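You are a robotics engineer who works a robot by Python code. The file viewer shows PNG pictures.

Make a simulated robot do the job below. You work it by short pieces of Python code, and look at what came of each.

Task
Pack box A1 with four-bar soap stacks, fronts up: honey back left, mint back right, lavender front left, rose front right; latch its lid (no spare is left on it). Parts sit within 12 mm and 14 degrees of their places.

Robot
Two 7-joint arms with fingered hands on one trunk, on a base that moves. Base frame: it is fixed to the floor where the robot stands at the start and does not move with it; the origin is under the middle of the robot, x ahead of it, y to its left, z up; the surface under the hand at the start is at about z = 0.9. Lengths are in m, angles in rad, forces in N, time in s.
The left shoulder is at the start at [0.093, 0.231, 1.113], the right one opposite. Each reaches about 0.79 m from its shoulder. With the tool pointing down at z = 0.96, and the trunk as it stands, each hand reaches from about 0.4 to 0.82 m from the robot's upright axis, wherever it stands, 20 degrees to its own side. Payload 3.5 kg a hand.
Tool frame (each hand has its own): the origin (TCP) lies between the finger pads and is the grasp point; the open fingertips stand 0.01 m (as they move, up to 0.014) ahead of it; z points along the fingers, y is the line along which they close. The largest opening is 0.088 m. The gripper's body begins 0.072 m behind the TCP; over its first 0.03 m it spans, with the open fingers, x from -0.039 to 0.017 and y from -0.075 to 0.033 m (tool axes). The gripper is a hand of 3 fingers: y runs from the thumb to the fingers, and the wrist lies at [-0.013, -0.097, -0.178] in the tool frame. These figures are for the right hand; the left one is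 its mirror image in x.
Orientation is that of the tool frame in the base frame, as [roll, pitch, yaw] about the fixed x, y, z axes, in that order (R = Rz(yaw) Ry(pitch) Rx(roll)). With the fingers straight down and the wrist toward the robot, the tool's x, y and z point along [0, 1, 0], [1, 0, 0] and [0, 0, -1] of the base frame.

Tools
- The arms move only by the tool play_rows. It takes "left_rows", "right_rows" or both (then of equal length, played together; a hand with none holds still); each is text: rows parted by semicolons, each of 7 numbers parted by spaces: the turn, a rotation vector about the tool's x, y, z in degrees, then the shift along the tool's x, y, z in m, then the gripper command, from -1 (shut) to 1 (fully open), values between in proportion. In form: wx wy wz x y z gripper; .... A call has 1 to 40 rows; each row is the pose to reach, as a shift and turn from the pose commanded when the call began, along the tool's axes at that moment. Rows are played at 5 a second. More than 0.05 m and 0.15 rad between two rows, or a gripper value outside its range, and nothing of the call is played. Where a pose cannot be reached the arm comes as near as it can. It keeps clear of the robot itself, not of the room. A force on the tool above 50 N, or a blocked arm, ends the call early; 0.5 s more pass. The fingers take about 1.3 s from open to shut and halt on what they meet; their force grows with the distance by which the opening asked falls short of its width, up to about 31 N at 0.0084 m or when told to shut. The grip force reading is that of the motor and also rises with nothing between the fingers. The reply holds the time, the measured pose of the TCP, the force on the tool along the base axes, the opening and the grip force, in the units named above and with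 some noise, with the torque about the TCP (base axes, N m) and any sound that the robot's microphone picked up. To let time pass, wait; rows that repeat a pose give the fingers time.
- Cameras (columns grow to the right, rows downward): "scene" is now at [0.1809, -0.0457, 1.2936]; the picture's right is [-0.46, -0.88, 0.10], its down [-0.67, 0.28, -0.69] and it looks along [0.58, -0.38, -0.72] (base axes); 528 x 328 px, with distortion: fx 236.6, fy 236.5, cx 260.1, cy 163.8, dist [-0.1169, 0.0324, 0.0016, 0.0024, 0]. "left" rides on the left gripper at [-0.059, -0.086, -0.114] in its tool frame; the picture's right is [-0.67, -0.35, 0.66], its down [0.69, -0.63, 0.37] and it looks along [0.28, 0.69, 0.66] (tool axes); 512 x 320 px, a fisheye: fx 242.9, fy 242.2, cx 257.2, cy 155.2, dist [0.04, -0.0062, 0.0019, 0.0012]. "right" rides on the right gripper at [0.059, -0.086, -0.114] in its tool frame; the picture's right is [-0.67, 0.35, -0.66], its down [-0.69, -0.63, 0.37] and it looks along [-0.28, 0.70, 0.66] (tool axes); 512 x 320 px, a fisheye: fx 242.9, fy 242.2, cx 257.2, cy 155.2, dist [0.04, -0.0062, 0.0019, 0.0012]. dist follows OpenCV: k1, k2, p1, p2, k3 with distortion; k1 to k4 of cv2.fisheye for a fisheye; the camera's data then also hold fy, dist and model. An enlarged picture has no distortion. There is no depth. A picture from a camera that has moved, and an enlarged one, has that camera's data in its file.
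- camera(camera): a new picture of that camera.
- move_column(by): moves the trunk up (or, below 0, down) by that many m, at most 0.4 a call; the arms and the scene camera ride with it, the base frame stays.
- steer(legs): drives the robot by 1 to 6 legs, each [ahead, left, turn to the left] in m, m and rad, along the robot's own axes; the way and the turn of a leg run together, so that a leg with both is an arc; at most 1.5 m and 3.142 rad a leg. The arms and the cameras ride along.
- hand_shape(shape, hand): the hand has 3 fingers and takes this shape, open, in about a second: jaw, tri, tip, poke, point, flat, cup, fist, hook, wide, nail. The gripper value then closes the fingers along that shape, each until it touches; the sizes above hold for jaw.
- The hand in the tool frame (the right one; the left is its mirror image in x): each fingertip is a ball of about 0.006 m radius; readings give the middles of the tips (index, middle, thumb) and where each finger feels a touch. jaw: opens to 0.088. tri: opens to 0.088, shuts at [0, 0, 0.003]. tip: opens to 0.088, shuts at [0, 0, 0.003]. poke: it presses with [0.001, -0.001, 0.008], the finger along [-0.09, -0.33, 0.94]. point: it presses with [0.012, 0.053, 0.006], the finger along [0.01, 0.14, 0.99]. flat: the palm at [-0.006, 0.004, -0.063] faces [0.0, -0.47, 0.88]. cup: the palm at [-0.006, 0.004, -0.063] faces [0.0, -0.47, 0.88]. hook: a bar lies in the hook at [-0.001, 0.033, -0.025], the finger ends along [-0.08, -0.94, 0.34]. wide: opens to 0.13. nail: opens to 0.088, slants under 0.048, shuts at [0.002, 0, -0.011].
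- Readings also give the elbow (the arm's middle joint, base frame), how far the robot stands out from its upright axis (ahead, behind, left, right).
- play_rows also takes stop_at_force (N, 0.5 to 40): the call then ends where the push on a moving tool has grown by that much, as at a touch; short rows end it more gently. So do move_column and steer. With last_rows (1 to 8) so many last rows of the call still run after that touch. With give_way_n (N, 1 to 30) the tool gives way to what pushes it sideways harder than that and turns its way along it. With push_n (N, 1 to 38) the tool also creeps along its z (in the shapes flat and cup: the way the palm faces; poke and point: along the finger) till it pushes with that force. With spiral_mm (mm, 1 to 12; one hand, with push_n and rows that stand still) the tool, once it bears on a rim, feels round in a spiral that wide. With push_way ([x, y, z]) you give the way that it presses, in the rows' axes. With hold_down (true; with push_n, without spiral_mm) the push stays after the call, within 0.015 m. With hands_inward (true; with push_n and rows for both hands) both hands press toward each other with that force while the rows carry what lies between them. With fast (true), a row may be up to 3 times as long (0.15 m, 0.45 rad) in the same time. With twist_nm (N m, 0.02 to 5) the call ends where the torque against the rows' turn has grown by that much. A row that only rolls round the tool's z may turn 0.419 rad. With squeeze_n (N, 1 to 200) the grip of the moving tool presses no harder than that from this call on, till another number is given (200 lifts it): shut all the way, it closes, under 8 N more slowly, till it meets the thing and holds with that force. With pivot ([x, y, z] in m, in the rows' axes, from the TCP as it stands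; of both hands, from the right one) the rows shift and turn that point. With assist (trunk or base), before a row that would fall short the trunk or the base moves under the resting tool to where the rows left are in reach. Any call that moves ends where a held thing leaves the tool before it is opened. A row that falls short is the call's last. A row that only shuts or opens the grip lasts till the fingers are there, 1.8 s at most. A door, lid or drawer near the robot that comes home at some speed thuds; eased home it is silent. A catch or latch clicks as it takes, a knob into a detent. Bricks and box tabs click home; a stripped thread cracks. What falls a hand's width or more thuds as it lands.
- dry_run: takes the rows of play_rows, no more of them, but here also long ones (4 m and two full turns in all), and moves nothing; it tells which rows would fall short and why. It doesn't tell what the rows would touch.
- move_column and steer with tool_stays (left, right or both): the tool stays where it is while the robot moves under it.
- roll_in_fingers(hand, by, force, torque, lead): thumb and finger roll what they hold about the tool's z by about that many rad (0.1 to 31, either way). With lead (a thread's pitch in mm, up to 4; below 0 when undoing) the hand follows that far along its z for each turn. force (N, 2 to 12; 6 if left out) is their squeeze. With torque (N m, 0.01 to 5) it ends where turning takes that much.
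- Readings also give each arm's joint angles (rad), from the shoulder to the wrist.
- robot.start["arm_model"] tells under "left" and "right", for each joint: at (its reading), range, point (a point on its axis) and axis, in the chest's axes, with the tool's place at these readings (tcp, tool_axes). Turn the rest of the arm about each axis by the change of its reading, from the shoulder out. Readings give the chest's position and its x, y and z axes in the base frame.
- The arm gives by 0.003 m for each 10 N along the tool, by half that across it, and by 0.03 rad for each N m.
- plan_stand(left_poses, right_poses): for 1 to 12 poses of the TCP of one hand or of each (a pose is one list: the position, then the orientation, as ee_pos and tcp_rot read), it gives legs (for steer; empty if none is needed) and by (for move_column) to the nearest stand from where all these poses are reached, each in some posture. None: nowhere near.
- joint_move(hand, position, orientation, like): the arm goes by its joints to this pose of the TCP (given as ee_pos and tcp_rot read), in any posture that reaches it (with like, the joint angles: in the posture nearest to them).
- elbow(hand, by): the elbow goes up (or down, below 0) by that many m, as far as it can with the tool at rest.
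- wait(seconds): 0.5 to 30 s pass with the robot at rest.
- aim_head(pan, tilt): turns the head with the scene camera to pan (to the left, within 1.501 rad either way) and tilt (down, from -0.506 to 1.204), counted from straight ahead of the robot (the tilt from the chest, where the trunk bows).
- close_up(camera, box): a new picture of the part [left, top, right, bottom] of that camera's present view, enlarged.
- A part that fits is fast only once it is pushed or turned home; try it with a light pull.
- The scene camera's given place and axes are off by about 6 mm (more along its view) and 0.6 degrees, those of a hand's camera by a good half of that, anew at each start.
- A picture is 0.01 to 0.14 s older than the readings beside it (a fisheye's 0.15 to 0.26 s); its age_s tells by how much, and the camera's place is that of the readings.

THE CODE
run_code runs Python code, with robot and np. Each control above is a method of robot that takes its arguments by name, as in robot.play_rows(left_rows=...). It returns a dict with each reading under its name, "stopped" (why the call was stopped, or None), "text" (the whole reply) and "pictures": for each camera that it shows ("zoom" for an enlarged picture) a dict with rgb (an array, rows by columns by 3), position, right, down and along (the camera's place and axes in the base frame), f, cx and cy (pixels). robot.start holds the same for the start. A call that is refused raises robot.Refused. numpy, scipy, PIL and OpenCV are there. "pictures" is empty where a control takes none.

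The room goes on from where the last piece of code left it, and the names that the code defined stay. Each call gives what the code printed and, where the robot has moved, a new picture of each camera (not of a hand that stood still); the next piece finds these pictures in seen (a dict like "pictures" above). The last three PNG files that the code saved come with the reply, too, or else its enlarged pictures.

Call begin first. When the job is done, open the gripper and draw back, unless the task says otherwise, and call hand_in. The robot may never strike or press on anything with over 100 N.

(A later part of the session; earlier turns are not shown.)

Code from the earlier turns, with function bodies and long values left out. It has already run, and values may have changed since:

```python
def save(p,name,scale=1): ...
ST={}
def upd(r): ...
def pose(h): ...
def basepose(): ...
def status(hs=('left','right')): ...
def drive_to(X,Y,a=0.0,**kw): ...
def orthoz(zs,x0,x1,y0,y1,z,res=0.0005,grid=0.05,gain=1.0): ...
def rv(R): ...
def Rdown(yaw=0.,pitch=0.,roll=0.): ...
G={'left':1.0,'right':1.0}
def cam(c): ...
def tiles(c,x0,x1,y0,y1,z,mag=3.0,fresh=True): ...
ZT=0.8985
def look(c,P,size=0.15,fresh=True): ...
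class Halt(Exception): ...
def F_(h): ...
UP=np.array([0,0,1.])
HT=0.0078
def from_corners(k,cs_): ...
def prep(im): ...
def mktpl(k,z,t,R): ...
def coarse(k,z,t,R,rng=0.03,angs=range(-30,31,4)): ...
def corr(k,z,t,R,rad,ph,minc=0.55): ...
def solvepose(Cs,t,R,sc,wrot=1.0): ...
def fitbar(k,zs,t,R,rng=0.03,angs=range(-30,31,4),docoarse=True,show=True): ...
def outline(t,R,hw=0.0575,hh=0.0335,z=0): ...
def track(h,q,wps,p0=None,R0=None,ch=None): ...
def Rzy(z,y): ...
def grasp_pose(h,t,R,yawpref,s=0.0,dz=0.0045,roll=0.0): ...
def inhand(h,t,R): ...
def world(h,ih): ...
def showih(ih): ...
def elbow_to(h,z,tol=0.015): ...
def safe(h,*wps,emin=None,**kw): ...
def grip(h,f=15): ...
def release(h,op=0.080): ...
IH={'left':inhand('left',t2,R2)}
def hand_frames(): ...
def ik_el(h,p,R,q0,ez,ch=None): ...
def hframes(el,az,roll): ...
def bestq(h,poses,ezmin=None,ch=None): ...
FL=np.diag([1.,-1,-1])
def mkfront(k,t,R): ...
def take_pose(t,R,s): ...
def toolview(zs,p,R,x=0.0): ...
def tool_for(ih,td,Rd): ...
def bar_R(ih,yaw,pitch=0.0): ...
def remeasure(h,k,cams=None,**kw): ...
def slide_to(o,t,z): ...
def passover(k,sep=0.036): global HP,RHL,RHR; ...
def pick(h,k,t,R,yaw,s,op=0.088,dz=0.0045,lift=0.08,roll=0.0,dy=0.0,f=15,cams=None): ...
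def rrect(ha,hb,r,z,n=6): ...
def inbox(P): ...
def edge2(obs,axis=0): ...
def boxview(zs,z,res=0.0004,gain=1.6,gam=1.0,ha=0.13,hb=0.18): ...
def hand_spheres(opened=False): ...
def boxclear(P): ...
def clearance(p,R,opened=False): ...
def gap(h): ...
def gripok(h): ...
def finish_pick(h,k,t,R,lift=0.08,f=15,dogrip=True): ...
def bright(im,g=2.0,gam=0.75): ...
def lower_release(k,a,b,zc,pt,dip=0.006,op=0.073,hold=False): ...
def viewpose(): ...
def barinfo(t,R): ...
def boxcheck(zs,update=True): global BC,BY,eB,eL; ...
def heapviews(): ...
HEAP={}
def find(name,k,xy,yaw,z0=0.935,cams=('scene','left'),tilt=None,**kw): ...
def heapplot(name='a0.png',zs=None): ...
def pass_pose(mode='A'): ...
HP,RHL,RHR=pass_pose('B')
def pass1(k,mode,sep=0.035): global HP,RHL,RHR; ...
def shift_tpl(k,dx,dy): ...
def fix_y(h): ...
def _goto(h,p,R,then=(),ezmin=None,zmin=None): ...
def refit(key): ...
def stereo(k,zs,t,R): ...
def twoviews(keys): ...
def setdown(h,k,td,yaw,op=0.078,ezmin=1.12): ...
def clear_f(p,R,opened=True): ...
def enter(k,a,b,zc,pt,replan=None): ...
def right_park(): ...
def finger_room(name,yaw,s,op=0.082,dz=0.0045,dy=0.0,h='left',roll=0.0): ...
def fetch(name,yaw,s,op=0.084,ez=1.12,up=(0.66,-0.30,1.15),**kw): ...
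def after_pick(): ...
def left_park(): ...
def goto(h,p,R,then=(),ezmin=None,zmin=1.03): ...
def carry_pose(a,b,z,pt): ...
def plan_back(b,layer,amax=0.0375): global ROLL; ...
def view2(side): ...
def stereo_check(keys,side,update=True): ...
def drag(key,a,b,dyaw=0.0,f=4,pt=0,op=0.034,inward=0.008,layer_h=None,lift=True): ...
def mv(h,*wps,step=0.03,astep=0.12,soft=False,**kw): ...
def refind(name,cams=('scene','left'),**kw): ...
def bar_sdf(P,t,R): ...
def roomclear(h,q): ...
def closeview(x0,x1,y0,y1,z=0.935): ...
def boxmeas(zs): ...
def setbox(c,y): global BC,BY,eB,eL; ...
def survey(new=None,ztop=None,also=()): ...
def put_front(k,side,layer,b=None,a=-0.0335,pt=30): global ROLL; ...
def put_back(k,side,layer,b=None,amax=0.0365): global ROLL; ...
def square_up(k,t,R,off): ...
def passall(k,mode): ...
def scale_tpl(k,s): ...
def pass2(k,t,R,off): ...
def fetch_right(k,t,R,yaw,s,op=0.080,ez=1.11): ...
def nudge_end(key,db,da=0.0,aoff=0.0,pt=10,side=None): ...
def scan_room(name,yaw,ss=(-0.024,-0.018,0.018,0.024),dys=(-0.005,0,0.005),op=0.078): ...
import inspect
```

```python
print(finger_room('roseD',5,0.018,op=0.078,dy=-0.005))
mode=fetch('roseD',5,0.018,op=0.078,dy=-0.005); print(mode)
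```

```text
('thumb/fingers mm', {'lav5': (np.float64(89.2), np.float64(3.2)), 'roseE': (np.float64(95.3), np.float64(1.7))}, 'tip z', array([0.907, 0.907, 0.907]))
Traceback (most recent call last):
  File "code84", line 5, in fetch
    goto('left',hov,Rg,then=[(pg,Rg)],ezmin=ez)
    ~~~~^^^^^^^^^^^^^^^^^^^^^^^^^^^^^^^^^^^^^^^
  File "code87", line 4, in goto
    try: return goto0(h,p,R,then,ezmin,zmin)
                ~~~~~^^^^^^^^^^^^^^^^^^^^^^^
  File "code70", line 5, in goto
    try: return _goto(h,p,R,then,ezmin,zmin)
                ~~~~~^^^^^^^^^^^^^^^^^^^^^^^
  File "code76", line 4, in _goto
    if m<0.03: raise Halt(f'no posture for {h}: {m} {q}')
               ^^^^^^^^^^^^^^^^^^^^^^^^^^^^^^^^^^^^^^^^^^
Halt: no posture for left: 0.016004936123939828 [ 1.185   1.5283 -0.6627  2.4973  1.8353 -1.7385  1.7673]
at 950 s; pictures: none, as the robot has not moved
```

```python
r=drive_to(0.125,-0.4275,0.16); print(basepose())
cam('scene');cam('left'); refind('roseD',docoarse=True,rng=0.012,angs=range(-3,4,3))
k,t,R=HEAP['roseD']; pg,Rg=grasp_pose('left',t,R,5,0.018); print(bestq('left',[(pg+0.16*UP,Rg),(pg,Rg)],1.12))
mode=fetch('roseD',5,0.018,op=0.078,dy=-0.005); print(mode)
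```

```text
[ 0.1214 -0.429   0.1575]
roseD rose: t [ 0.5165 -0.1629  0.9055] yaw 94.7 n [0. 0. 1.] inl [46, 40] [0.87, 0.77]
(0.16972876597755215, array([ 1.3041,  1.4442, -0.8297,  2.3435,  1.7662, -1.6981,  1.6912]), array([0.2592, 0.0966, 1.21  ]))
rose: t [ 0.5159 -0.1633  0.9056] yaw 94.7 n [ 0. -0.  1.] inl [36, 46] 
  at grasp, off (tool mm) [-1.8 -0.1  0.2] [0.5 0.9 1.2]  
  grip 0.064 14.6 [[-0.0049, 0.0381, 0.0033], [0.0101, 0.0378, 0.0027], [0.0006, -0.0382, 0.0025]] [-0.7 -0.2  2.5]
   inliers [39, 27]   in hand: t(mm) [-16.7   1.6   2.7] u [ 1.    -0.009 -0.017] v [-0.009 -1.    -0.001] n [-0.017  0.001 -1.   ]
A
at 968 s; pictures: scene, right, left, 1373_zoom.png, 1378_zoom.png, 1380_zoom.png
```

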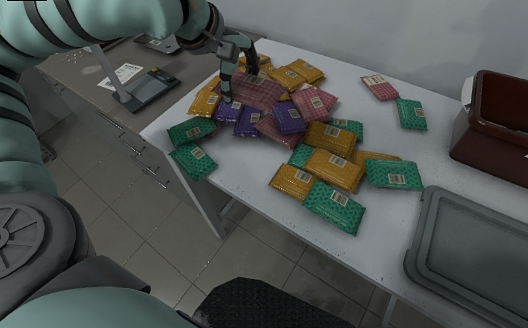

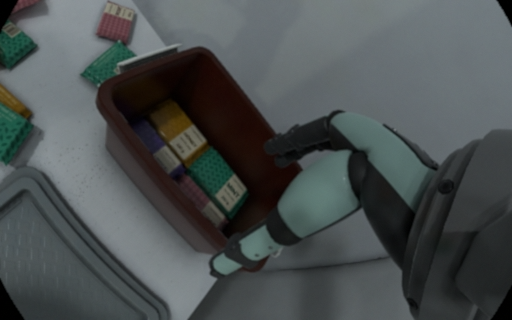

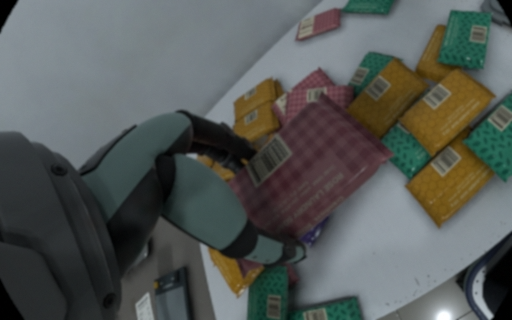

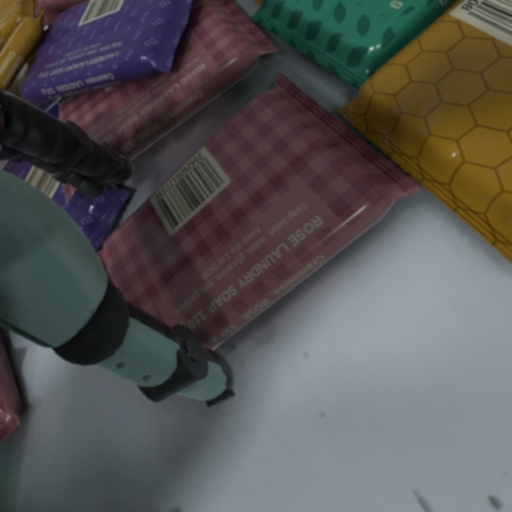

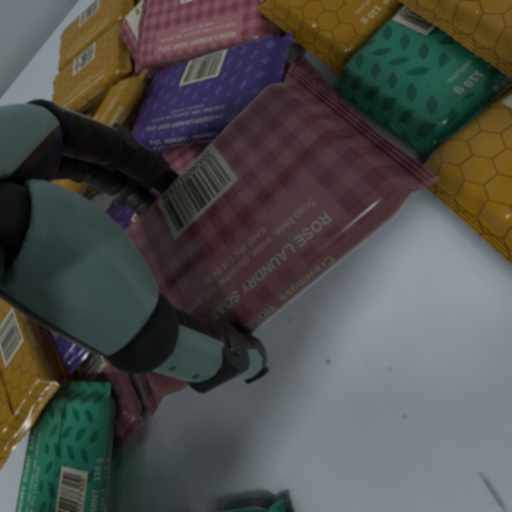

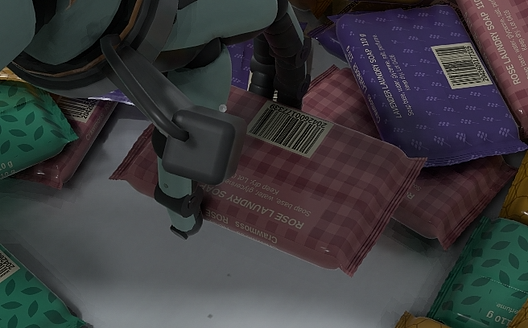

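```python
r=drive_to(0.167,-0.4275,0.16); print(basepose())
passall('rose',mode)
```

```text
[ 0.1663 -0.4276  0.1645]
  front/back inliers [39] [36] differ mm [ 4.4 -3.1  0.1] [-0.2  0.7  0.5]
   in hand: t(mm) [-16.9  -1.7   3.4] u [ 0.999 -0.005 -0.05 ] v [-0.005 -1.     0.002] n [-0.05  -0.002 -0.999]
  grip 0.0626 15.3 [[0.0055, 0.0412, 0.0028], [-0.0094, 0.0418, 0.0029], [0.0, -0.0345, 0.0031]] [-0.4 -0.5 -0.3]
  > heard: thud | stopped in row 1 (right hand): the held thing left the tool; the commanded pose is now the measured one
  STOP stopped in row 1 (right hand): the held thing left the tool; the commanded pose is now the measured one
   inliers [1]   in hand: t(mm) [-18.7   2.8   5.2] u [-1.     0.001  0.001] v [ 0.001  1.    -0.007] n [-0.001 -0.007 -1.   ]
Traceback (most recent call last):
  File "code113", line 2, in <module>
    passall('rose',mode)
    ~~~~~~~^^^^^^^^^^^^^
  File "code101", line 12, in passall
    PS=square_up(k,*pass1(k,mode)); pass2(k,*PS)
                                    ~~~~~^^^^^^^
  File "code103", line 10, in pass2
    if not gripok('right'): raise Halt('lost grip')
                            ^^^^^^^^^^^^^^^^^^^^^^^
Halt: lost grip
at 983 s; pictures: scene, right, left, 1390_zoom.png, 1392_zoom.png, 1399_zoom.png
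```

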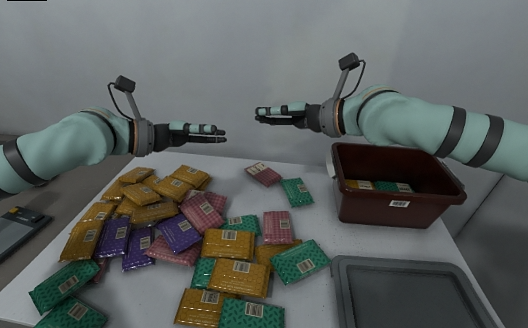

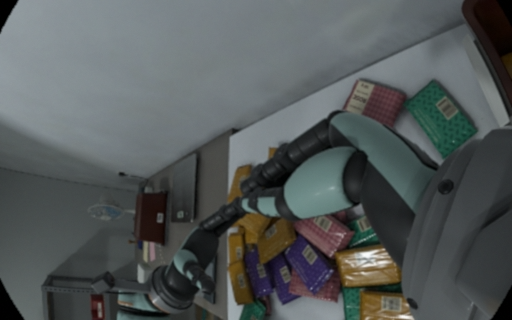

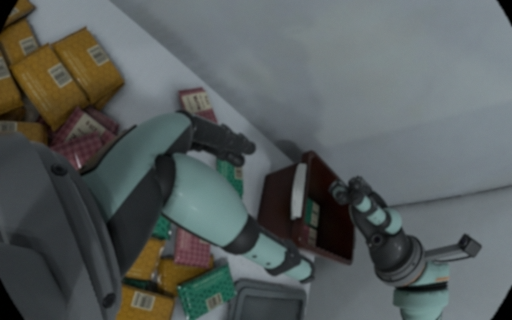

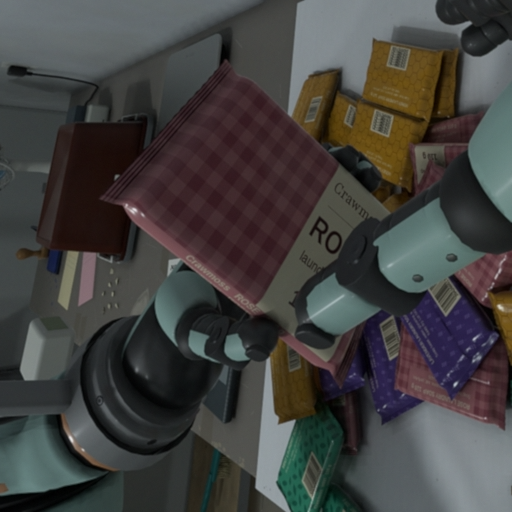

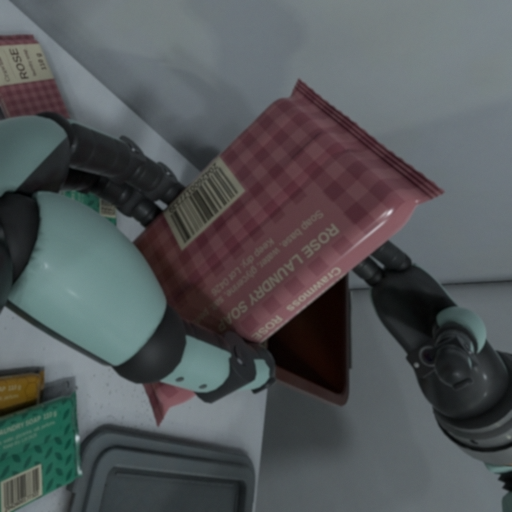

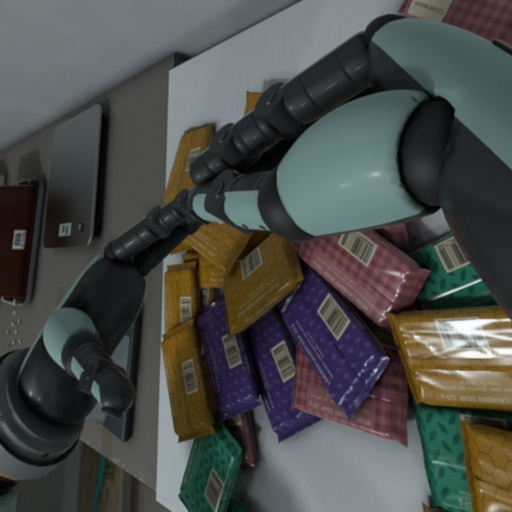

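```python
status()
mv('right',(None,None,1.0))
upd(robot.aim_head(pan=0.0,tilt=0.7)); cam('scene')
z=look('scene',np.array([0.70,-0.36,0.91]),0.45)
print(HP,RHL.round(2),RHR.round(2))
```

```text
left p [ 0.6957 -0.2689  1.1704] x [-0.56 -0.09 -0.82] y [ 0.81  0.14 -0.57] z [ 0.16 -0.99 -0.  ] F [-0.1  0.7 -0.2] op 0.0867 gf 0.0 elb [0.359 0.073 1.177] q [ 1.32  1.23 -0.93  1.9   1.88 -0.57  2.12]
right p [ 0.7274 -0.3441  1.2013] x [0.58 0.05 0.82] y [ 0.8   0.14 -0.58] z [-0.14  0.99  0.05] F [-0.   0.1  0.8] op 0.0002 gf 15.1 elb [ 0.537 -0.794  1.224] q [ 1.64  1.13 -1.24  1.81  1.76 -0.41  2.32]
base [ 0.1659 -0.4277  0.1645] chest [ 0.1798 -0.4229  1.1574] out [0.599, 0.265, 0.531, 0.485] trunk [-0.234, 0.221] t 983.2 stopped None
[ 0.7084 -0.3376  1.17  ] [[-0.57  0.81  0.16]
 [-0.09  0.13 -0.99]
 [-0.82 -0.57  0.  ]] [[ 0.57  0.81 -0.16]
 [ 0.09  0.13  0.99]
 [ 0.82 -0.57 -0.  ]]
at 986 s; pictures: scene, right, 1405_zoom.png
```

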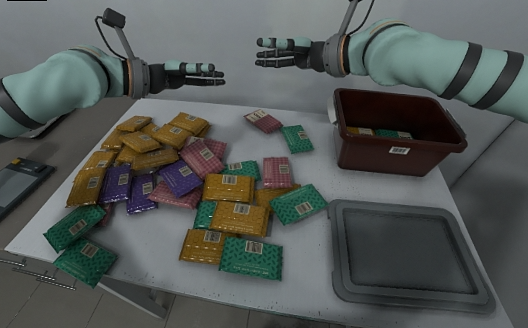

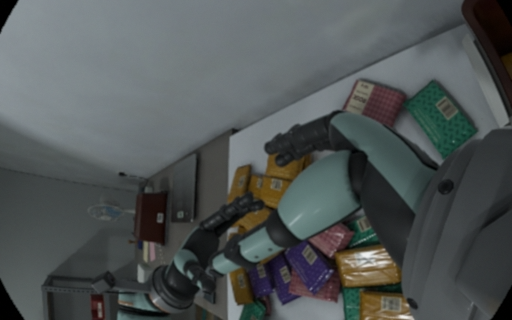

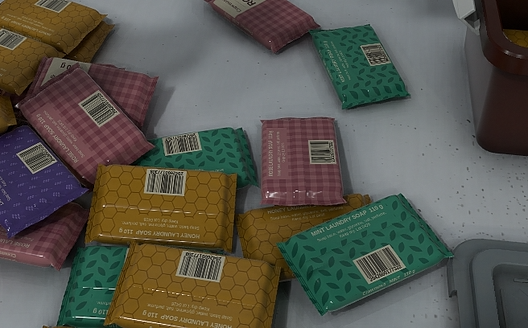

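```python
right_park()
goto('left',np.array([0.68,-0.36,1.14]),Rdown(-45),ezmin=1.12)
upd(robot.wait(seconds=0.5)); cam('scene');cam('left')
for n in ['honeyD','honeyE','mintA','mintB']:
    old=HEAP[n][1].copy(); refind(n,docoarse=True,rng=0.012,angs=range(-6,7,3),show=False) if False else refind(n,docoarse=True,rng=0.012,angs=range(-6,7,3)); print('   moved mm',((HEAP[n][1]-old)*1000).round(1))
find('roseD','rose',(0.715,-0.385),8,z0=0.915)
closeview(0.58,0.84,-0.52,-0.24,0.92)
```

```text
(joint move refused, using rows)
honeyD honey: t [ 0.6372 -0.2853  0.9172] yaw 97.5 n [-0.24 -0.1   0.97] inl [38, 26] [0.63, 0.31]
   moved mm [ 1.6  0.  -0.6]
honeyE honey: t [ 0.5613 -0.3286  0.9213] yaw 89.4 n [ 0. -0.  1.] inl [45, 34] [0.69, 0.37]
   moved mm [ 0.7  0.3 -0.4]
mintA mint: t [ 0.6192 -0.4476  0.92  ] yaw -56.2 n [-0.01  0.    1.  ] inl [50, 54] [0.83, 0.81]
   moved mm [-0.7 -5.2 -1.1]
mintB mint: t [ 0.4844 -0.3673  0.9129] yaw 91.8 n [ 0.01 -0.19  0.98] inl [51, 38] [0.87, 0.35]
   moved mm [ 1.1 -0.2 -1.2]
roseD rose: t [ 0.7096 -0.3887  0.9136] yaw 7.9 n [0.15 0.05 0.99] inl [22, 54] [0.44, 0.77]
at 992 s; pictures: scene, right, left, a0.png
```

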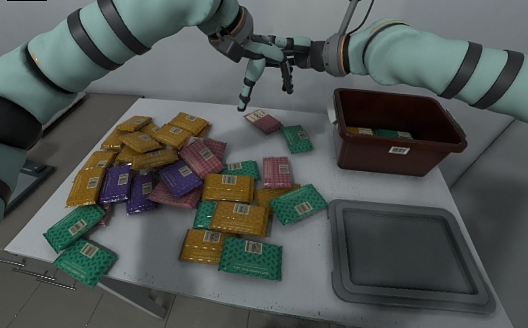

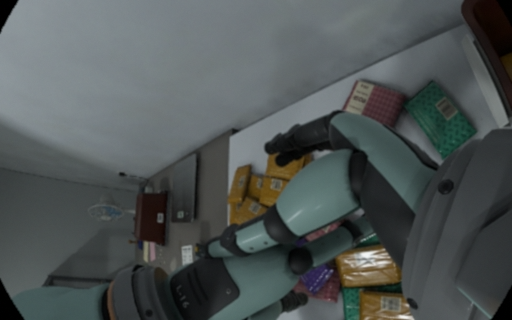

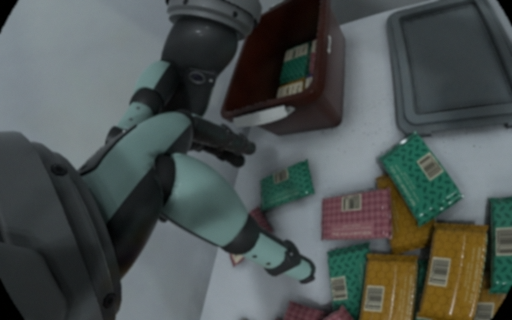

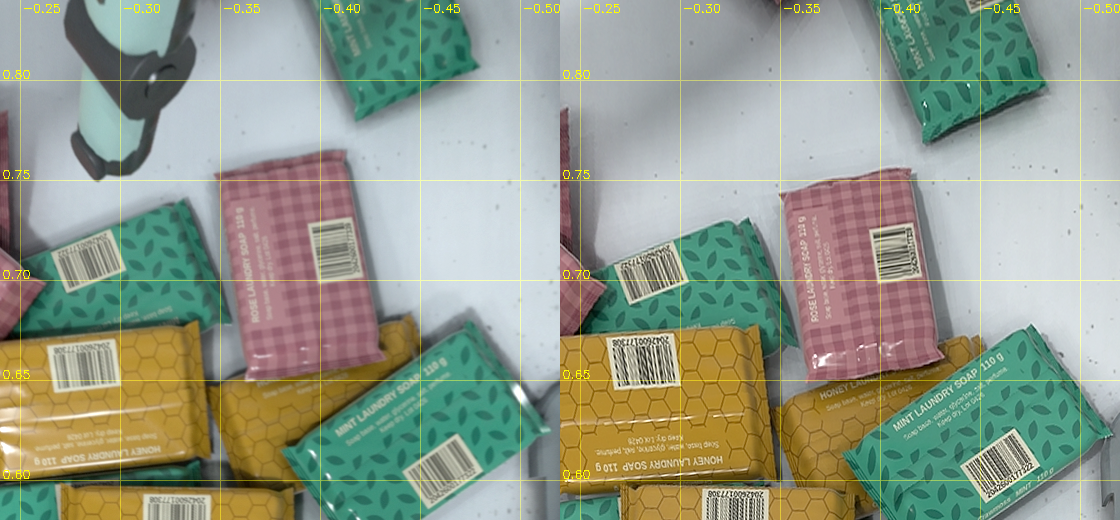

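```python
status()
p,R=pose('right'); mv('right',(p-0.10*R[:,2],R),step=0.02)
goto('right',np.array([0.76,-0.70,1.15]),Rdown(10)); status()
print(finger_room('roseD',-82,0.018,op=0.08))
```

```text
left p [ 0.6787 -0.3642  1.1387] x [0.71 0.71 0.  ] y [ 0.71 -0.71  0.01] z [ 0.01 -0.01 -1.  ] F [-2.7 -1.  -1.4] op 0.0867 gf 0.1 elb [ 0.471 -0.059  1.212] q [ 1.69  0.72 -0.92  1.61  1.94 -1.57  0.78]
right p [ 0.7267 -0.3437  1.2028] x [0.58 0.04 0.81] y [ 0.8   0.14 -0.58] z [-0.14  0.99  0.05] F [3.6 1.9 1.5] op 0.0819 gf 0.1 elb [ 0.536 -0.794  1.221] q [ 1.64  1.13 -1.23  1.81  1.76 -0.41  2.32]
base [ 0.1659 -0.4277  0.1645] chest [ 0.1809 -0.4257  1.1573] out [0.617, 0.265, 0.384, 0.487] trunk [-0.234, 0.221] t 992.0 stopped None
left p [ 0.6789 -0.3607  1.1395] x [ 0.71  0.71 -0.  ] y [ 0.71 -0.71  0.01] z [ 0.01 -0.01 -1.  ] F [-0.4 -0.1 -0.2] op 0.0867 gf 0.1 elb [ 0.473 -0.056  1.214] q [ 1.69  0.72 -0.91  1.6   1.95 -1.57  0.78]
right p [ 0.761  -0.7002  1.1503] x [-0.17  0.98 -0.  ] y [ 0.98  0.17 -0.  ] z [-0. -0. -1.] F [-0.4 -0.3  0. ] op 0.0804 gf 0.1 elb [ 0.47  -0.882  1.184] q [ 1.15  1.37 -0.39  1.7   1.92 -1.89  1.11]
base [ 0.1659 -0.4277  0.1645] chest [ 0.1811 -0.4262  1.1574] out [0.604, 0.265, 0.384, 0.568] trunk [-0.234, 0.221] t 996.1 stopped None
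('thumb/fingers mm', {}, 'tip z', array([0.911, 0.915, 0.912]))
at 996 s; pictures: scene, right
```

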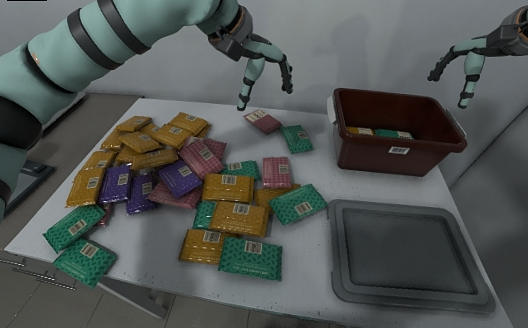

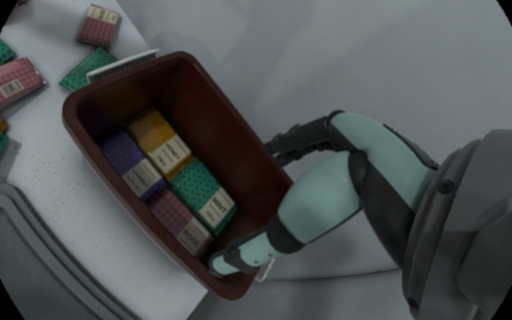

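```python
def right_park():
    p,R=pose('right'); T=np.array([0.76,-0.70,1.15])
    if np.linalg.norm(p-T)<0.02: return
    if R[2,2]<-0.8 and p[0]>0.7 and p[1]<-0.5: mv('right',(T,Rdown(10)))
    else: goto('right',T,Rdown(10))
def pass1(k,mode,sep=0.035):
    global HP,RHL,RHR
    HP,RHL,RHR=pass_pose(mode); sg=np.sign((RHL@IH['left'][0])@RHR[:,0])
    goto('left',HP,RHL,ezmin=1.07 if mode=='B' else None)
    if G['right']<1: mv('right',(None,None,1.0))
    goto('right',HP-(0.08 if mode=='B' else 0.10)*RHR[:,2]+sg*sep*RHR[:,0],RHR,then=[(HP+sg*sep*RHR[:,0],RHR)],ezmin=1.04 if mode=='B' else None)
    upd(robot.wait(seconds=0.8))
    t,R=world('left',IH['left'])
    t1,R1,inl=fitbar(k+'F',[look('right',t,0.17)],t,R@FL,docoarse=False,show=False); R1=R1@FL
    t2,R2,inl2=fitbar(k,[look('left',t,0.15)],t,R,docoarse=False,show=False)
    print('  front/back inliers',inl,inl2,'differ mm',((t1-t2)@RHR*1000).round(1),np.degrees(rv(R1.T@R2)).round(1))
    if inl[0]>=25 and inl2[0]>=14 and np.linalg.norm(t1-t2)<0.006: t=(t1+t2)/2; R=R1
    elif inl[0]>=30: t,R=t1,R1
    elif inl2[0]>=18 and np.linalg.norm(t2-t)<0.005: t,R=t2,R2
    else: raise Halt('unsure pose')
    IH['left']=inhand('left',t,R); showih(IH['left'])
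    return t,R,sg*sep
def rcheck(k,t,R):
    upd(robot.wait(seconds=0.5))
    t1,R1,inl=fitbar(k+'F',[look('right',t,0.15)],t,R@FL,docoarse=False,show=False)
    ih=inhand('right',t1,R1); u=ih[1][:,0]; zmid=ih[0][2]-ih[0][0]*u[2]/u[0]
    print(f'  right view: inl {inl} mid-plane z at tips {zmid*1000:.1f} mm (want 3), t',(ih[0]*1000).round(1),'gap',round(gap('right'),4),F_('left').round(1))
    return t1,R1@FL,inl[0],zmid
def pass2(k,t,R,off):
    pt,Rt=take_pose(t,R,0); s=(pose('left')[0]-t)@Rt[:,0]+off; pt=pt+s*Rt[:,0]+0.001*Rt[:,1]
    if np.linalg.norm(rv(Rt.T@RHR))>0.3 or abs(s)>0.03: raise Halt(f'bar askew {s}')
    mv('right',(pt-0.03*Rt[:,2],Rt,1.0)); mv('right',(pt,Rt),step=0.005,stop_at_force=4)
    t1,R1,n,zm=rcheck(k,t,R); print('   pose err',((pose('right')[0]-pt)@Rt*1000).round(1))
    if n>=20 and 0.001<abs(zm-0.0025)<0.008:
        pt=pose('right')[0]+(zm-0.0025)*Rt[:,2]; mv('right',(pt,Rt),step=0.003); t1,R1,n,zm=rcheck(k,t1,R1)
    grip('right')
    t1,R1,n,zm=rcheck(k,t1,R1)
    if not gripok('right') or ST['right_opening']<0.0632 or (n>=20 and abs(zm-0.003)>0.0025): raise Halt('odd grip')
    pass3(k,t1,R1)
def pass3(k,t,R):
    release('left',0.088)
    if not gripok('right'): raise Halt('lost grip')
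    mv('left',(pose('left')[0]-0.07*pose('left')[1][:,2],),step=0.02)
    IH['right']=inhand('right',t,R@FL); remeasure('right',k+'F')
    if not gripok('right'): raise Halt('lost grip')
mv('left',([0.70,-0.37,1.10],Rdown(-75))); upd(robot.wait(seconds=0.5))
cam('scene');cam('left')
refind('roseD')
find('mintC','mint',(0.685,-0.287),108,z0=0.915)
scan_room('roseD',-82,ss=(0.018,0.022),dys=(0,0.003,0.005),op=0.079)
closeview(0.62,0.80,-0.46,-0.28,0.918)
```

```text
roseD rose: t [ 0.7078 -0.389   0.9143] yaw 7.8 n [0.15 0.06 0.99] inl [54, 54] 
mintC mint: t [ 0.6921 -0.2904  0.9049] yaw 110.6 n [ 0.   -0.01  1.  ] inl [31, 32] [0.45, 0.32]
roseD 0.018 0 {'mintC': (-1.4, 81.2)}
roseD 0.018 0.003 {'mintC': (-0.7, 84.1)}
roseD 0.018 0.005 {'mintC': (0.4, 86.1)}
roseD 0.022 0 {'mintC': (-2.0, 82.0)}
roseD 0.022 0.003 {'mintC': (-0.8, 84.9)}
roseD 0.022 0.005 {'mintC': (0.5, 86.9)}
at 1005 s; pictures: scene, left, a0.png
```

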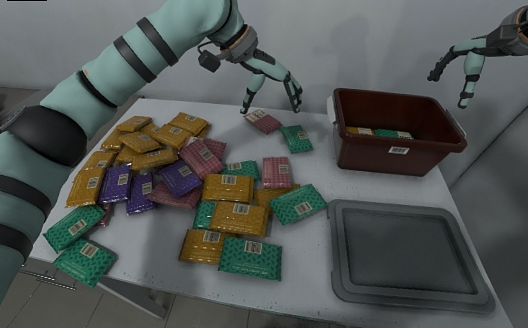

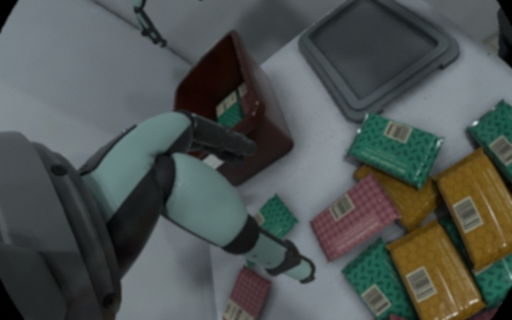

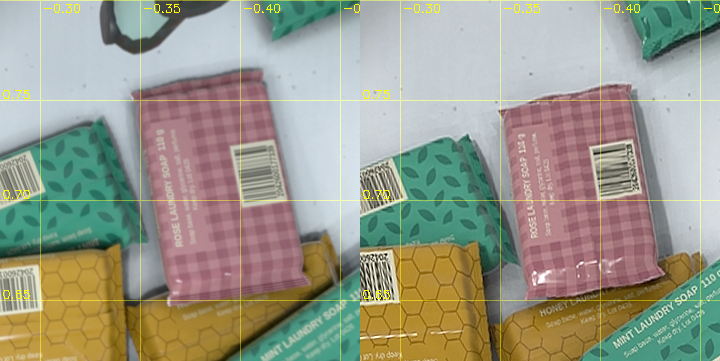

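```python
mode=fetch('roseD',-82,0.018,op=0.079,dy=0.004,ez=1.10); print(mode)
```

```text
rose: t [ 0.7063 -0.3891  0.9153] yaw 7.9 n [0.16 0.06 0.99] inl [54, 46] 
  at grasp, off (tool mm) [-1.   0.8 -2.7] [0.8 0.7 0.8] stopped 
  grip 0.0656 15.1 [[-0.0041, 0.0305, 0.0037], [0.0085, 0.0308, 0.0029], [-0.0006, -0.0444, 0.0037]] [-0.1 -0.1  1.9]
   inliers [13, 20]   in hand: t(mm) [-16.3   4.9   9.1] u [ 0.998 -0.035 -0.047] v [-0.036 -0.999 -0.01 ] n [-0.047  0.012 -0.999]
A
at 1023 s; pictures: scene, left, 1456_zoom.png, 1461_zoom.png, 1463_zoom.png
```

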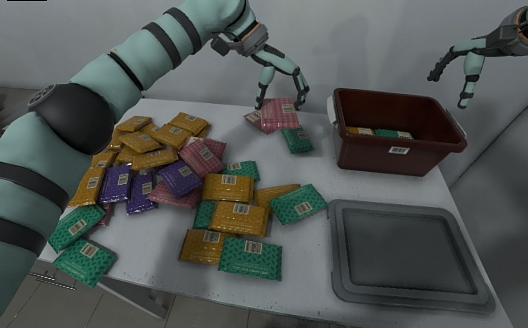

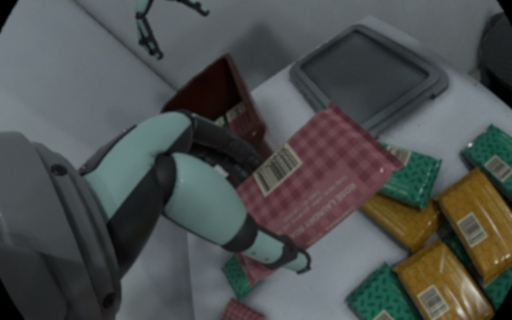

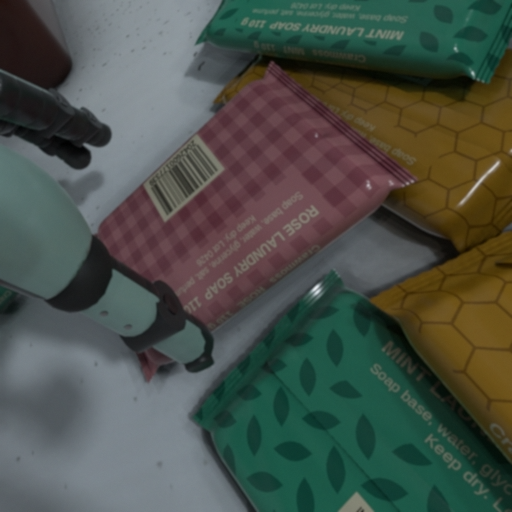

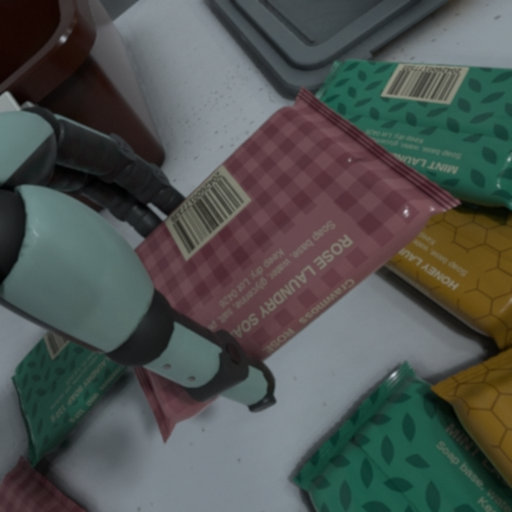

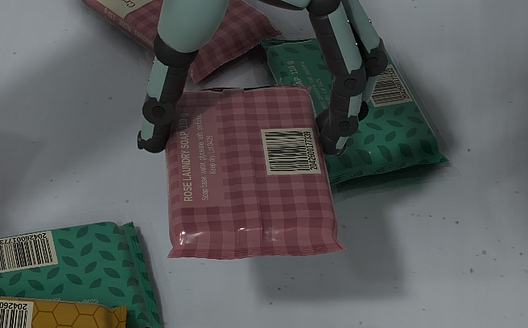

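```python
upd(robot.wait(seconds=0.6)); print(ST['left_fingertips'],ST['left_opening'],ST['left_grasp_force'],gap('left'))
t,R=world('left',IH['left']); zs=[look(c,t,0.22 if c=='scene' else 0.15) for c in ['left','scene']]
t,R,inl=fitbar('rose',zs,t,R,rng=0.012,angs=range(-6,7,3)); ih=inhand('left',t,R); showih(ih)
```

```text
[[-0.005, 0.0309, 0.0043], [0.0085, 0.0308, 0.0029], [-0.0003, -0.0453, 0.0027]] 0.0645 14.5 0.06415
rose: t [ 0.7023 -0.3854  1.0926] yaw 9.6 n [0.1  0.05 0.99] inl [38, 50] [0.49, 0.73]
   in hand: t(mm) [-16.4  -7.6   8.9] u [ 0.998 -0.028 -0.062] v [-0.028 -1.     0.004] n [-0.062 -0.002 -0.998]
at 1026 s; pictures: scene, 1470_zoom.png, 1472_zoom.png
```

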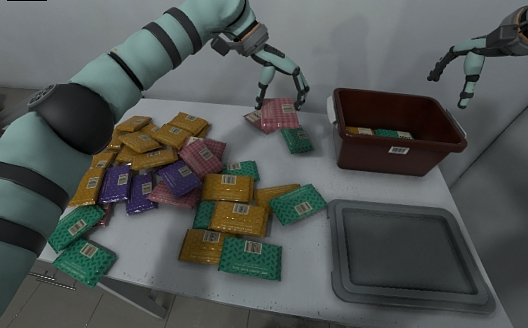

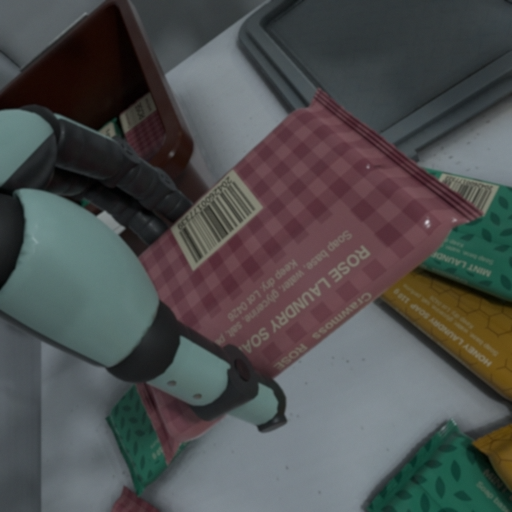

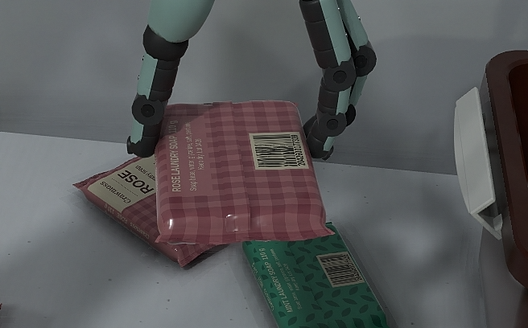

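```python
IH['left']=ih
for xy,yw in [((0.50,-0.14),-80),((0.505,-0.15),-45),((0.515,-0.16),0),((0.735,-0.40),-75),((0.76,-0.31),-10),((0.80,-0.29),-60)]:
    Rg=Rdown(yw); print(xy,yw,bestq('left',[(np.r_[xy,1.07],Rg),(np.r_[xy,0.91],Rg)],1.10))
upd(robot.aim_head(pan=0.15,tilt=0.75)); cam('scene'); cam('left')
zs_=tiles('scene',0.42,0.96,-0.56,-0.0,0.91,mag=3,fresh=False)[1]; save(bright(orthoz(zs_,0.42,0.96,-0.56,0.0,0.91,res=0.0007),1.4,0.85),'a0.png')
```

```text
(0.5, -0.14) -80 (0.22747247779557656, array([ 0.9942,  1.5467, -0.5501,  2.1032,  2.6349, -1.4998, -0.3039]), array([0.2607, 0.1127, 1.1901]))
(0.505, -0.15) -45 (0.19129476684663604, array([ 0.8246,  1.5963, -0.3369,  2.3163,  2.1771, -1.2966,  0.4188]), array([0.2369, 0.1167, 1.1904]))
(0.515, -0.16) 0 (0.007979057902390174, array([ 1.1424,  1.4541, -0.5675,  2.5053,  1.8764, -1.8019,  1.7389]), array([0.2922, 0.1044, 1.1901]))
(0.735, -0.4) -75 (np.float64(0.4927722410538178), array([ 1.7035,  0.4532, -1.0538,  1.0301,  2.2519, -1.4592, -0.1541]), array([ 0.4988, -0.1318,  1.1901]))
(0.76, -0.31) -10 (np.float64(0.8258379321095317), array([ 1.7496,  0.7054, -1.2485,  1.4313,  1.6526, -1.4161,  1.243 ]), array([ 0.4763, -0.0674,  1.22  ]))
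(0.8, -0.29) -60 (np.float64(0.5428237233569617), array([ 1.6808,  0.5116, -0.9899,  0.762 ,  2.2073, -1.5065, -0.2093]), array([ 0.4948, -0.1128,  1.1901]))
at 1030 s; pictures: scene, a0.png
```

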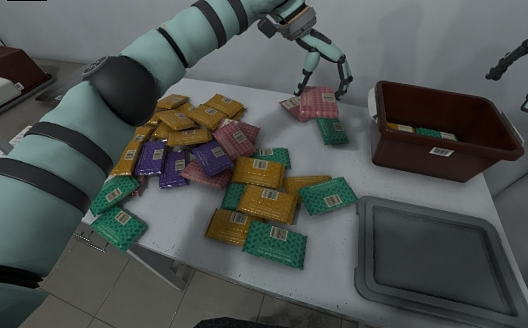

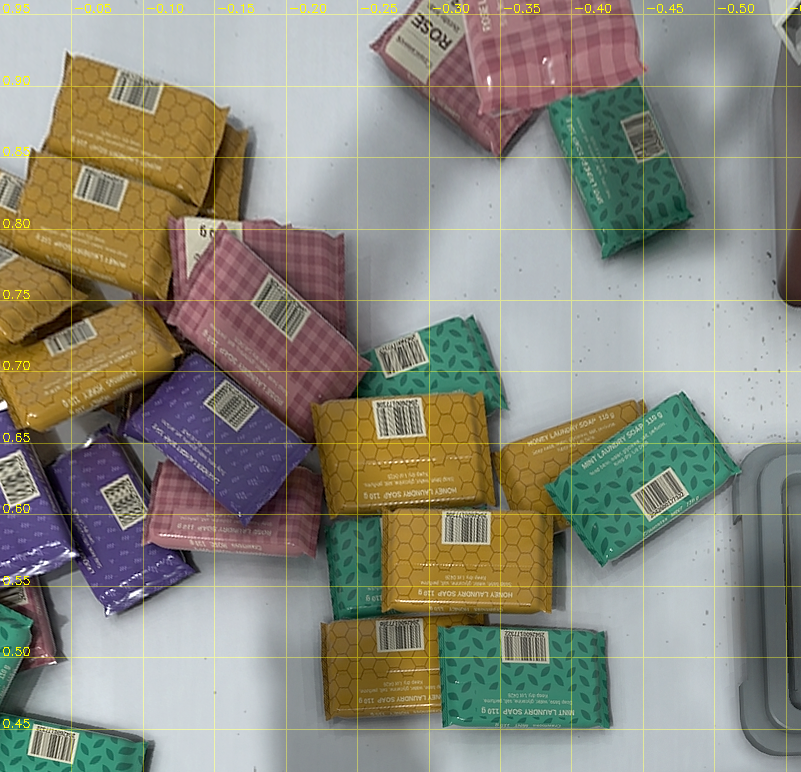

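```python
td=np.array([0.797,-0.322,ZT+HT])
p,R=tool_for(IH['left'],td,bar_R(IH['left'],-15)); print(p,R.round(2))
assert abs(np.degrees(np.arctan2(R[1,1],R[0,1]))+15)<5
tw,Rw=setdown('left','rose',td,-15,op=0.084,ezmin=1.12)
HEAP['roseD']=('rose',tw,Rw); upd(robot.wait(seconds=0.5)); cam('scene');cam('left'); refind('roseD',docoarse=True,rng=0.012,angs=range(-6,7,3))
mode=fetch('roseD',-15,0.018,op=0.084,ez=1.10); print(mode)
```

```text
[ 0.8092 -0.308   0.9142] [[ 0.29  0.96 -0.02]
 [ 0.96 -0.29 -0.06]
 [-0.06 -0.   -1.  ]]
  down [ 0.0005 -0.0013  0.0006] True
roseD rose: t [ 0.7974 -0.3232  0.9061] yaw 75.1 n [0. 0. 1.] inl [54, 44] [0.86, 0.82]
rose: t [ 0.7986 -0.3238  0.9059] yaw 75.2 n [-0.  0.  1.] inl [41, 48] 
  at grasp, off (tool mm) [ 0.3  0.6 -1.7] [ 0.4  0.6 -0.1]  
  grip 0.0653 15.0 [[-0.0052, 0.0374, 0.0037], [0.0087, 0.0382, 0.0029], [0.0004, -0.0393, 0.0027]] [-0.2 -0.4  0.6]
   inliers [39, 32]   in hand: t(mm) [-20.1   1.    7.2] u [ 0.998 -0.007 -0.06 ] v [-0.006 -1.     0.016] n [-0.06  -0.016 -0.998]
A
at 1058 s; pictures: scene, left, 1500_zoom.png, 1505_zoom.png, 1507_zoom.png
```

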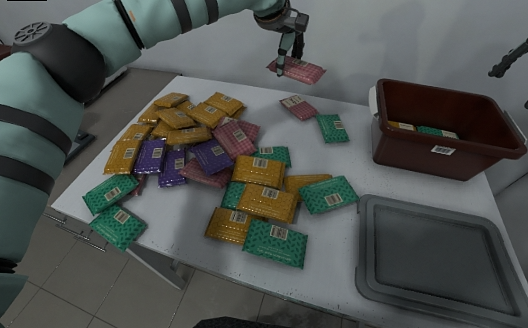

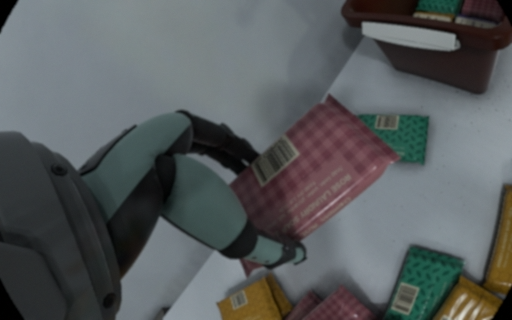

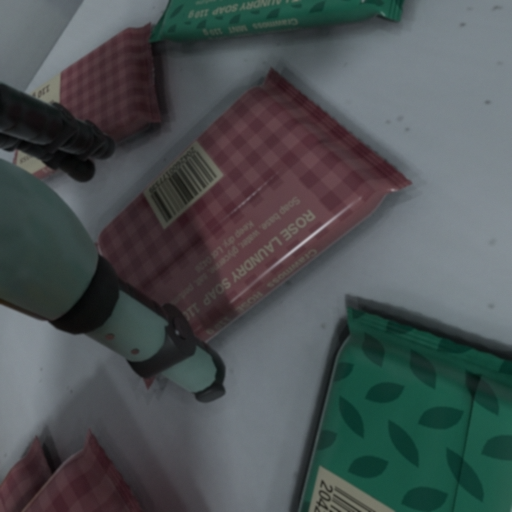

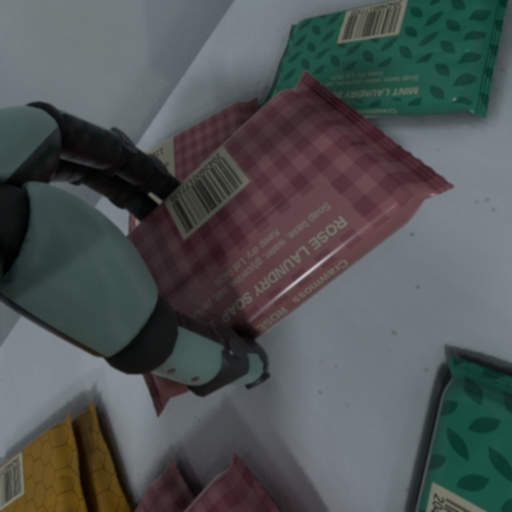

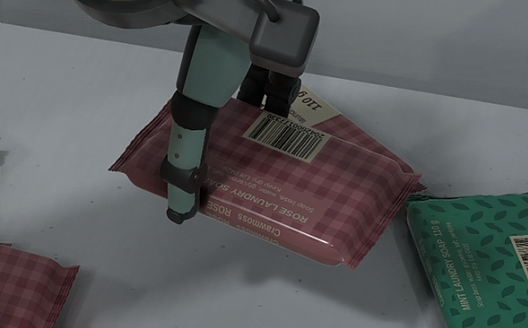

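```python
passall('rose',mode)
```

```text
front/back inliers [39] [37] differ mm [-0.2 -1.4  1.1] [-0.6  0.2  0.7]
   in hand: t(mm) [-19.5  -1.2   5.5] u [ 0.999  0.008 -0.049] v [ 0.009 -1.     0.002] n [-0.049 -0.003 -0.999]
  right view: inl [24] mid-plane z at tips 6.2 mm (want 3), t [-16.1  -1.2   6.2] gap 0.0876 [-1.  -0.9 -2. ]
   pose err [ 0.7  0.5 -2.2]
  right view: inl [24] mid-plane z at tips 1.9 mm (want 3), t [-13.7   1.4   1.8] gap 0.0876 [ 0.1  0.4 -0.1]
  grip 0.071 15.1 [[0.0055, 0.0417, 0.0035], [-0.0102, 0.0406, 0.0046], [-0.0002, -0.0361, 0.0041]] [-0.1 -0.5  1.2]
  right view: inl [20] mid-plane z at tips 2.2 mm (want 3), t [-14.2   1.8   2.2] gap 0.0654 [ 0.3 -0.3 -1.5]
   inliers [21]   in hand: t(mm) [-14.7  -0.1   2.9] u [-0.999 -0.001 -0.035] v [-0.001  1.     0.014] n [ 0.035  0.014 -0.999]
at 1081 s; pictures: scene, right, left, 1526_zoom.png, 1530_zoom.png, 1534_zoom.png
```

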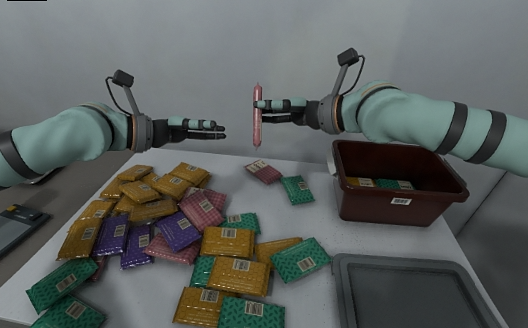

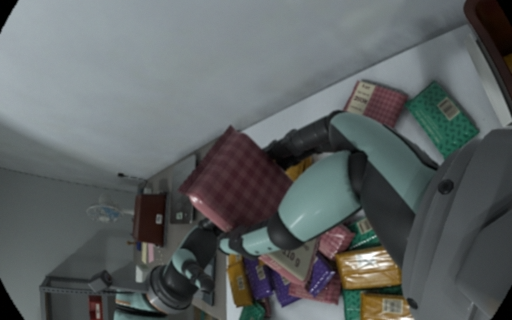

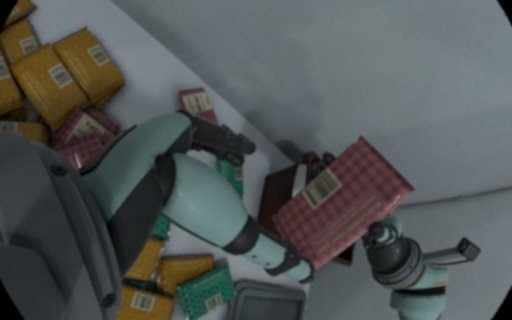

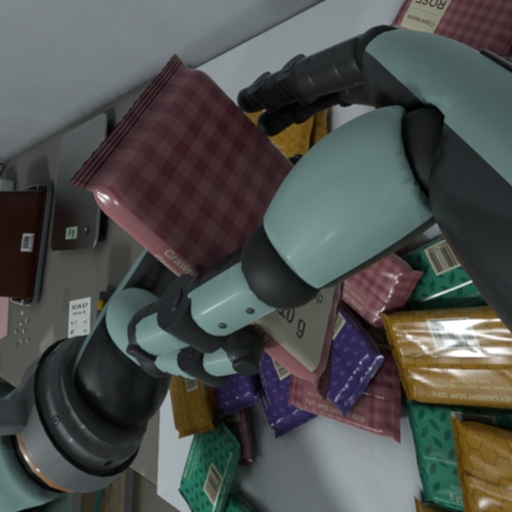

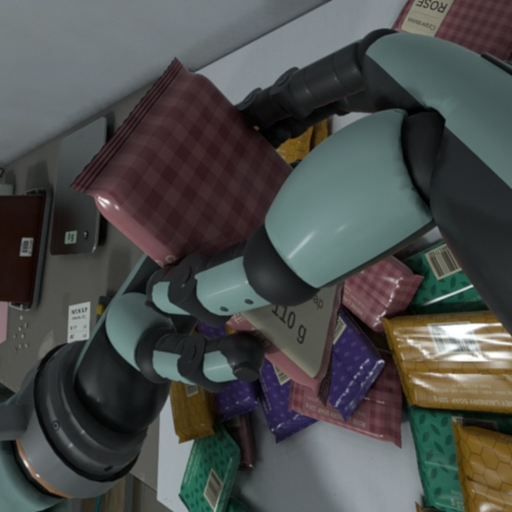

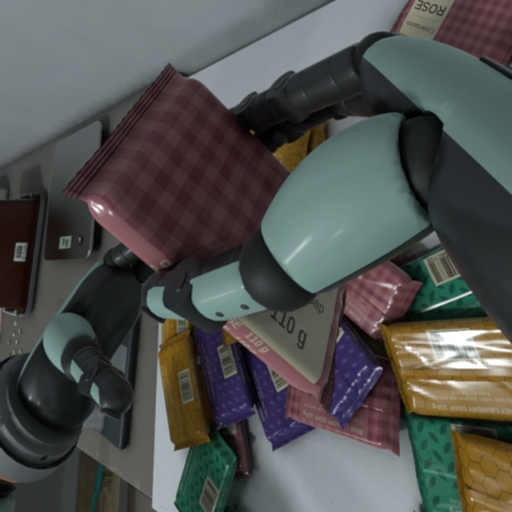

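```python
src=inspect.getsource(pass2).replace("ST['right_opening']<0.0632","gap('right')<0.0632"); exec(src)
left_park(); upd(robot.aim_head(pan=-0.3,tilt=0.6))
put_front('roseF','R',3)
right_park()
```

```text
inliers [19, 34]   in hand: t(mm) [-15.3   1.7   3.7] u [-1.    -0.005  0.024] v [-0.005  1.     0.009] n [-0.024  0.009 -1.   ]
  min clear {'thumb': 12, 'fing': 45, 'palm': 54, 'cam': 67, 'wrist': 92, 'flange': 58}
  down: bar at [-0.0339 -0.0591  0.0011] stopped [ 0.3  0.4 -0.5] {'thumb': 6, 'fing': 51, 'palm': 57, 'cam': 68, 'wrist': 93, 'flange': 58} 
   box shift mm/deg [-0.9  0.2  0.1]
   ('FR', 3) a -40.1 b -58.5 h 43.5 yaw -0.3 tilt 0.8 print up [44] | at nominal height a -39.9 b -59.6
at 1102 s; pictures: scene, right, left, a0.png
```

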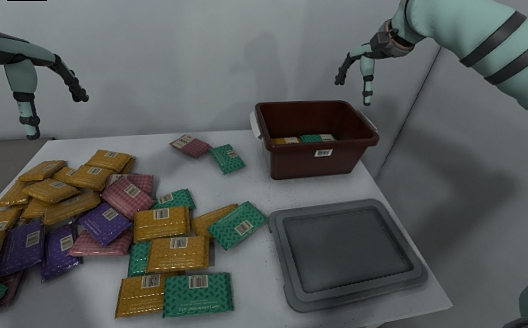

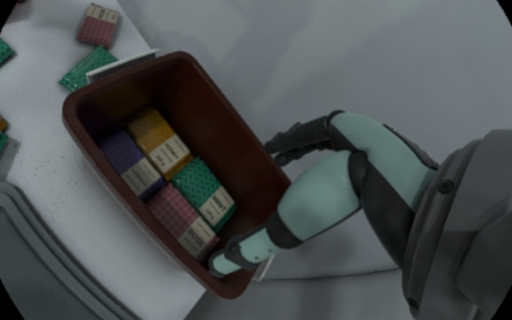

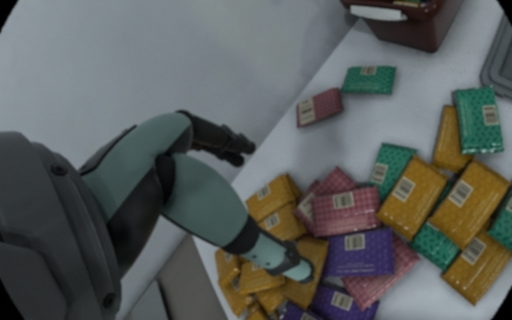

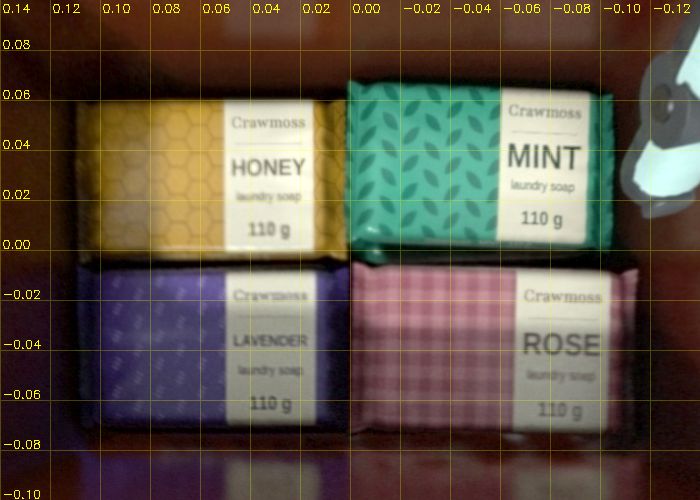

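```python
upd(robot.aim_head(pan=0.45,tilt=0.85))
mv('left',([0.64,-0.10,1.13],Rdown(-35))); upd(robot.wait(seconds=0.6)); cam('scene');cam('left')
for n in ['lav4','roseB','roseE','lav3','lav5','honeyB']:
    refind(n)
print(list(HEAP))
closeview(0.50,0.80,-0.28,0.10,0.925)
```

```text
lav4 lav: t [ 0.6415 -0.1623  0.9278] yaw 47.4 n [0.09 0.06 0.99] inl [42, 53] 
roseB rose: t [ 0.704  -0.1974  0.9293] yaw 50.9 n [-0.23 -0.03  0.97] inl [51, 39] 
roseE rose: t [ 0.6017 -0.1667  0.9146] yaw 87.3 n [ 0.22 -0.05  0.97] inl [18, 16] 
lav3 lav: t [ 0.6039 -0.0094  0.9218] yaw 22.5 n [-0. -0.  1.] inl [43, 48] 
lav5 lav: t [ 0.5975 -0.0729  0.9058] yaw 28.6 n [-0. -0.  1.] inl [26, 40] 
honeyB honey: t [0.5719 0.0458 0.9374] yaw 20.9 n [-0. -0.  1.] inl [45, 0] 
['lav4', 'roseB', 'honeyB', 'honeyC', 'mintE', 'roseL', 'mintL', 'mintA', 'mintB', 'lav3', 'honeyD', 'honeyE', 'honeyF_', 'lav5', 'roseE', 'mintC']
at 1117 s; pictures: scene, left, a0.png
```

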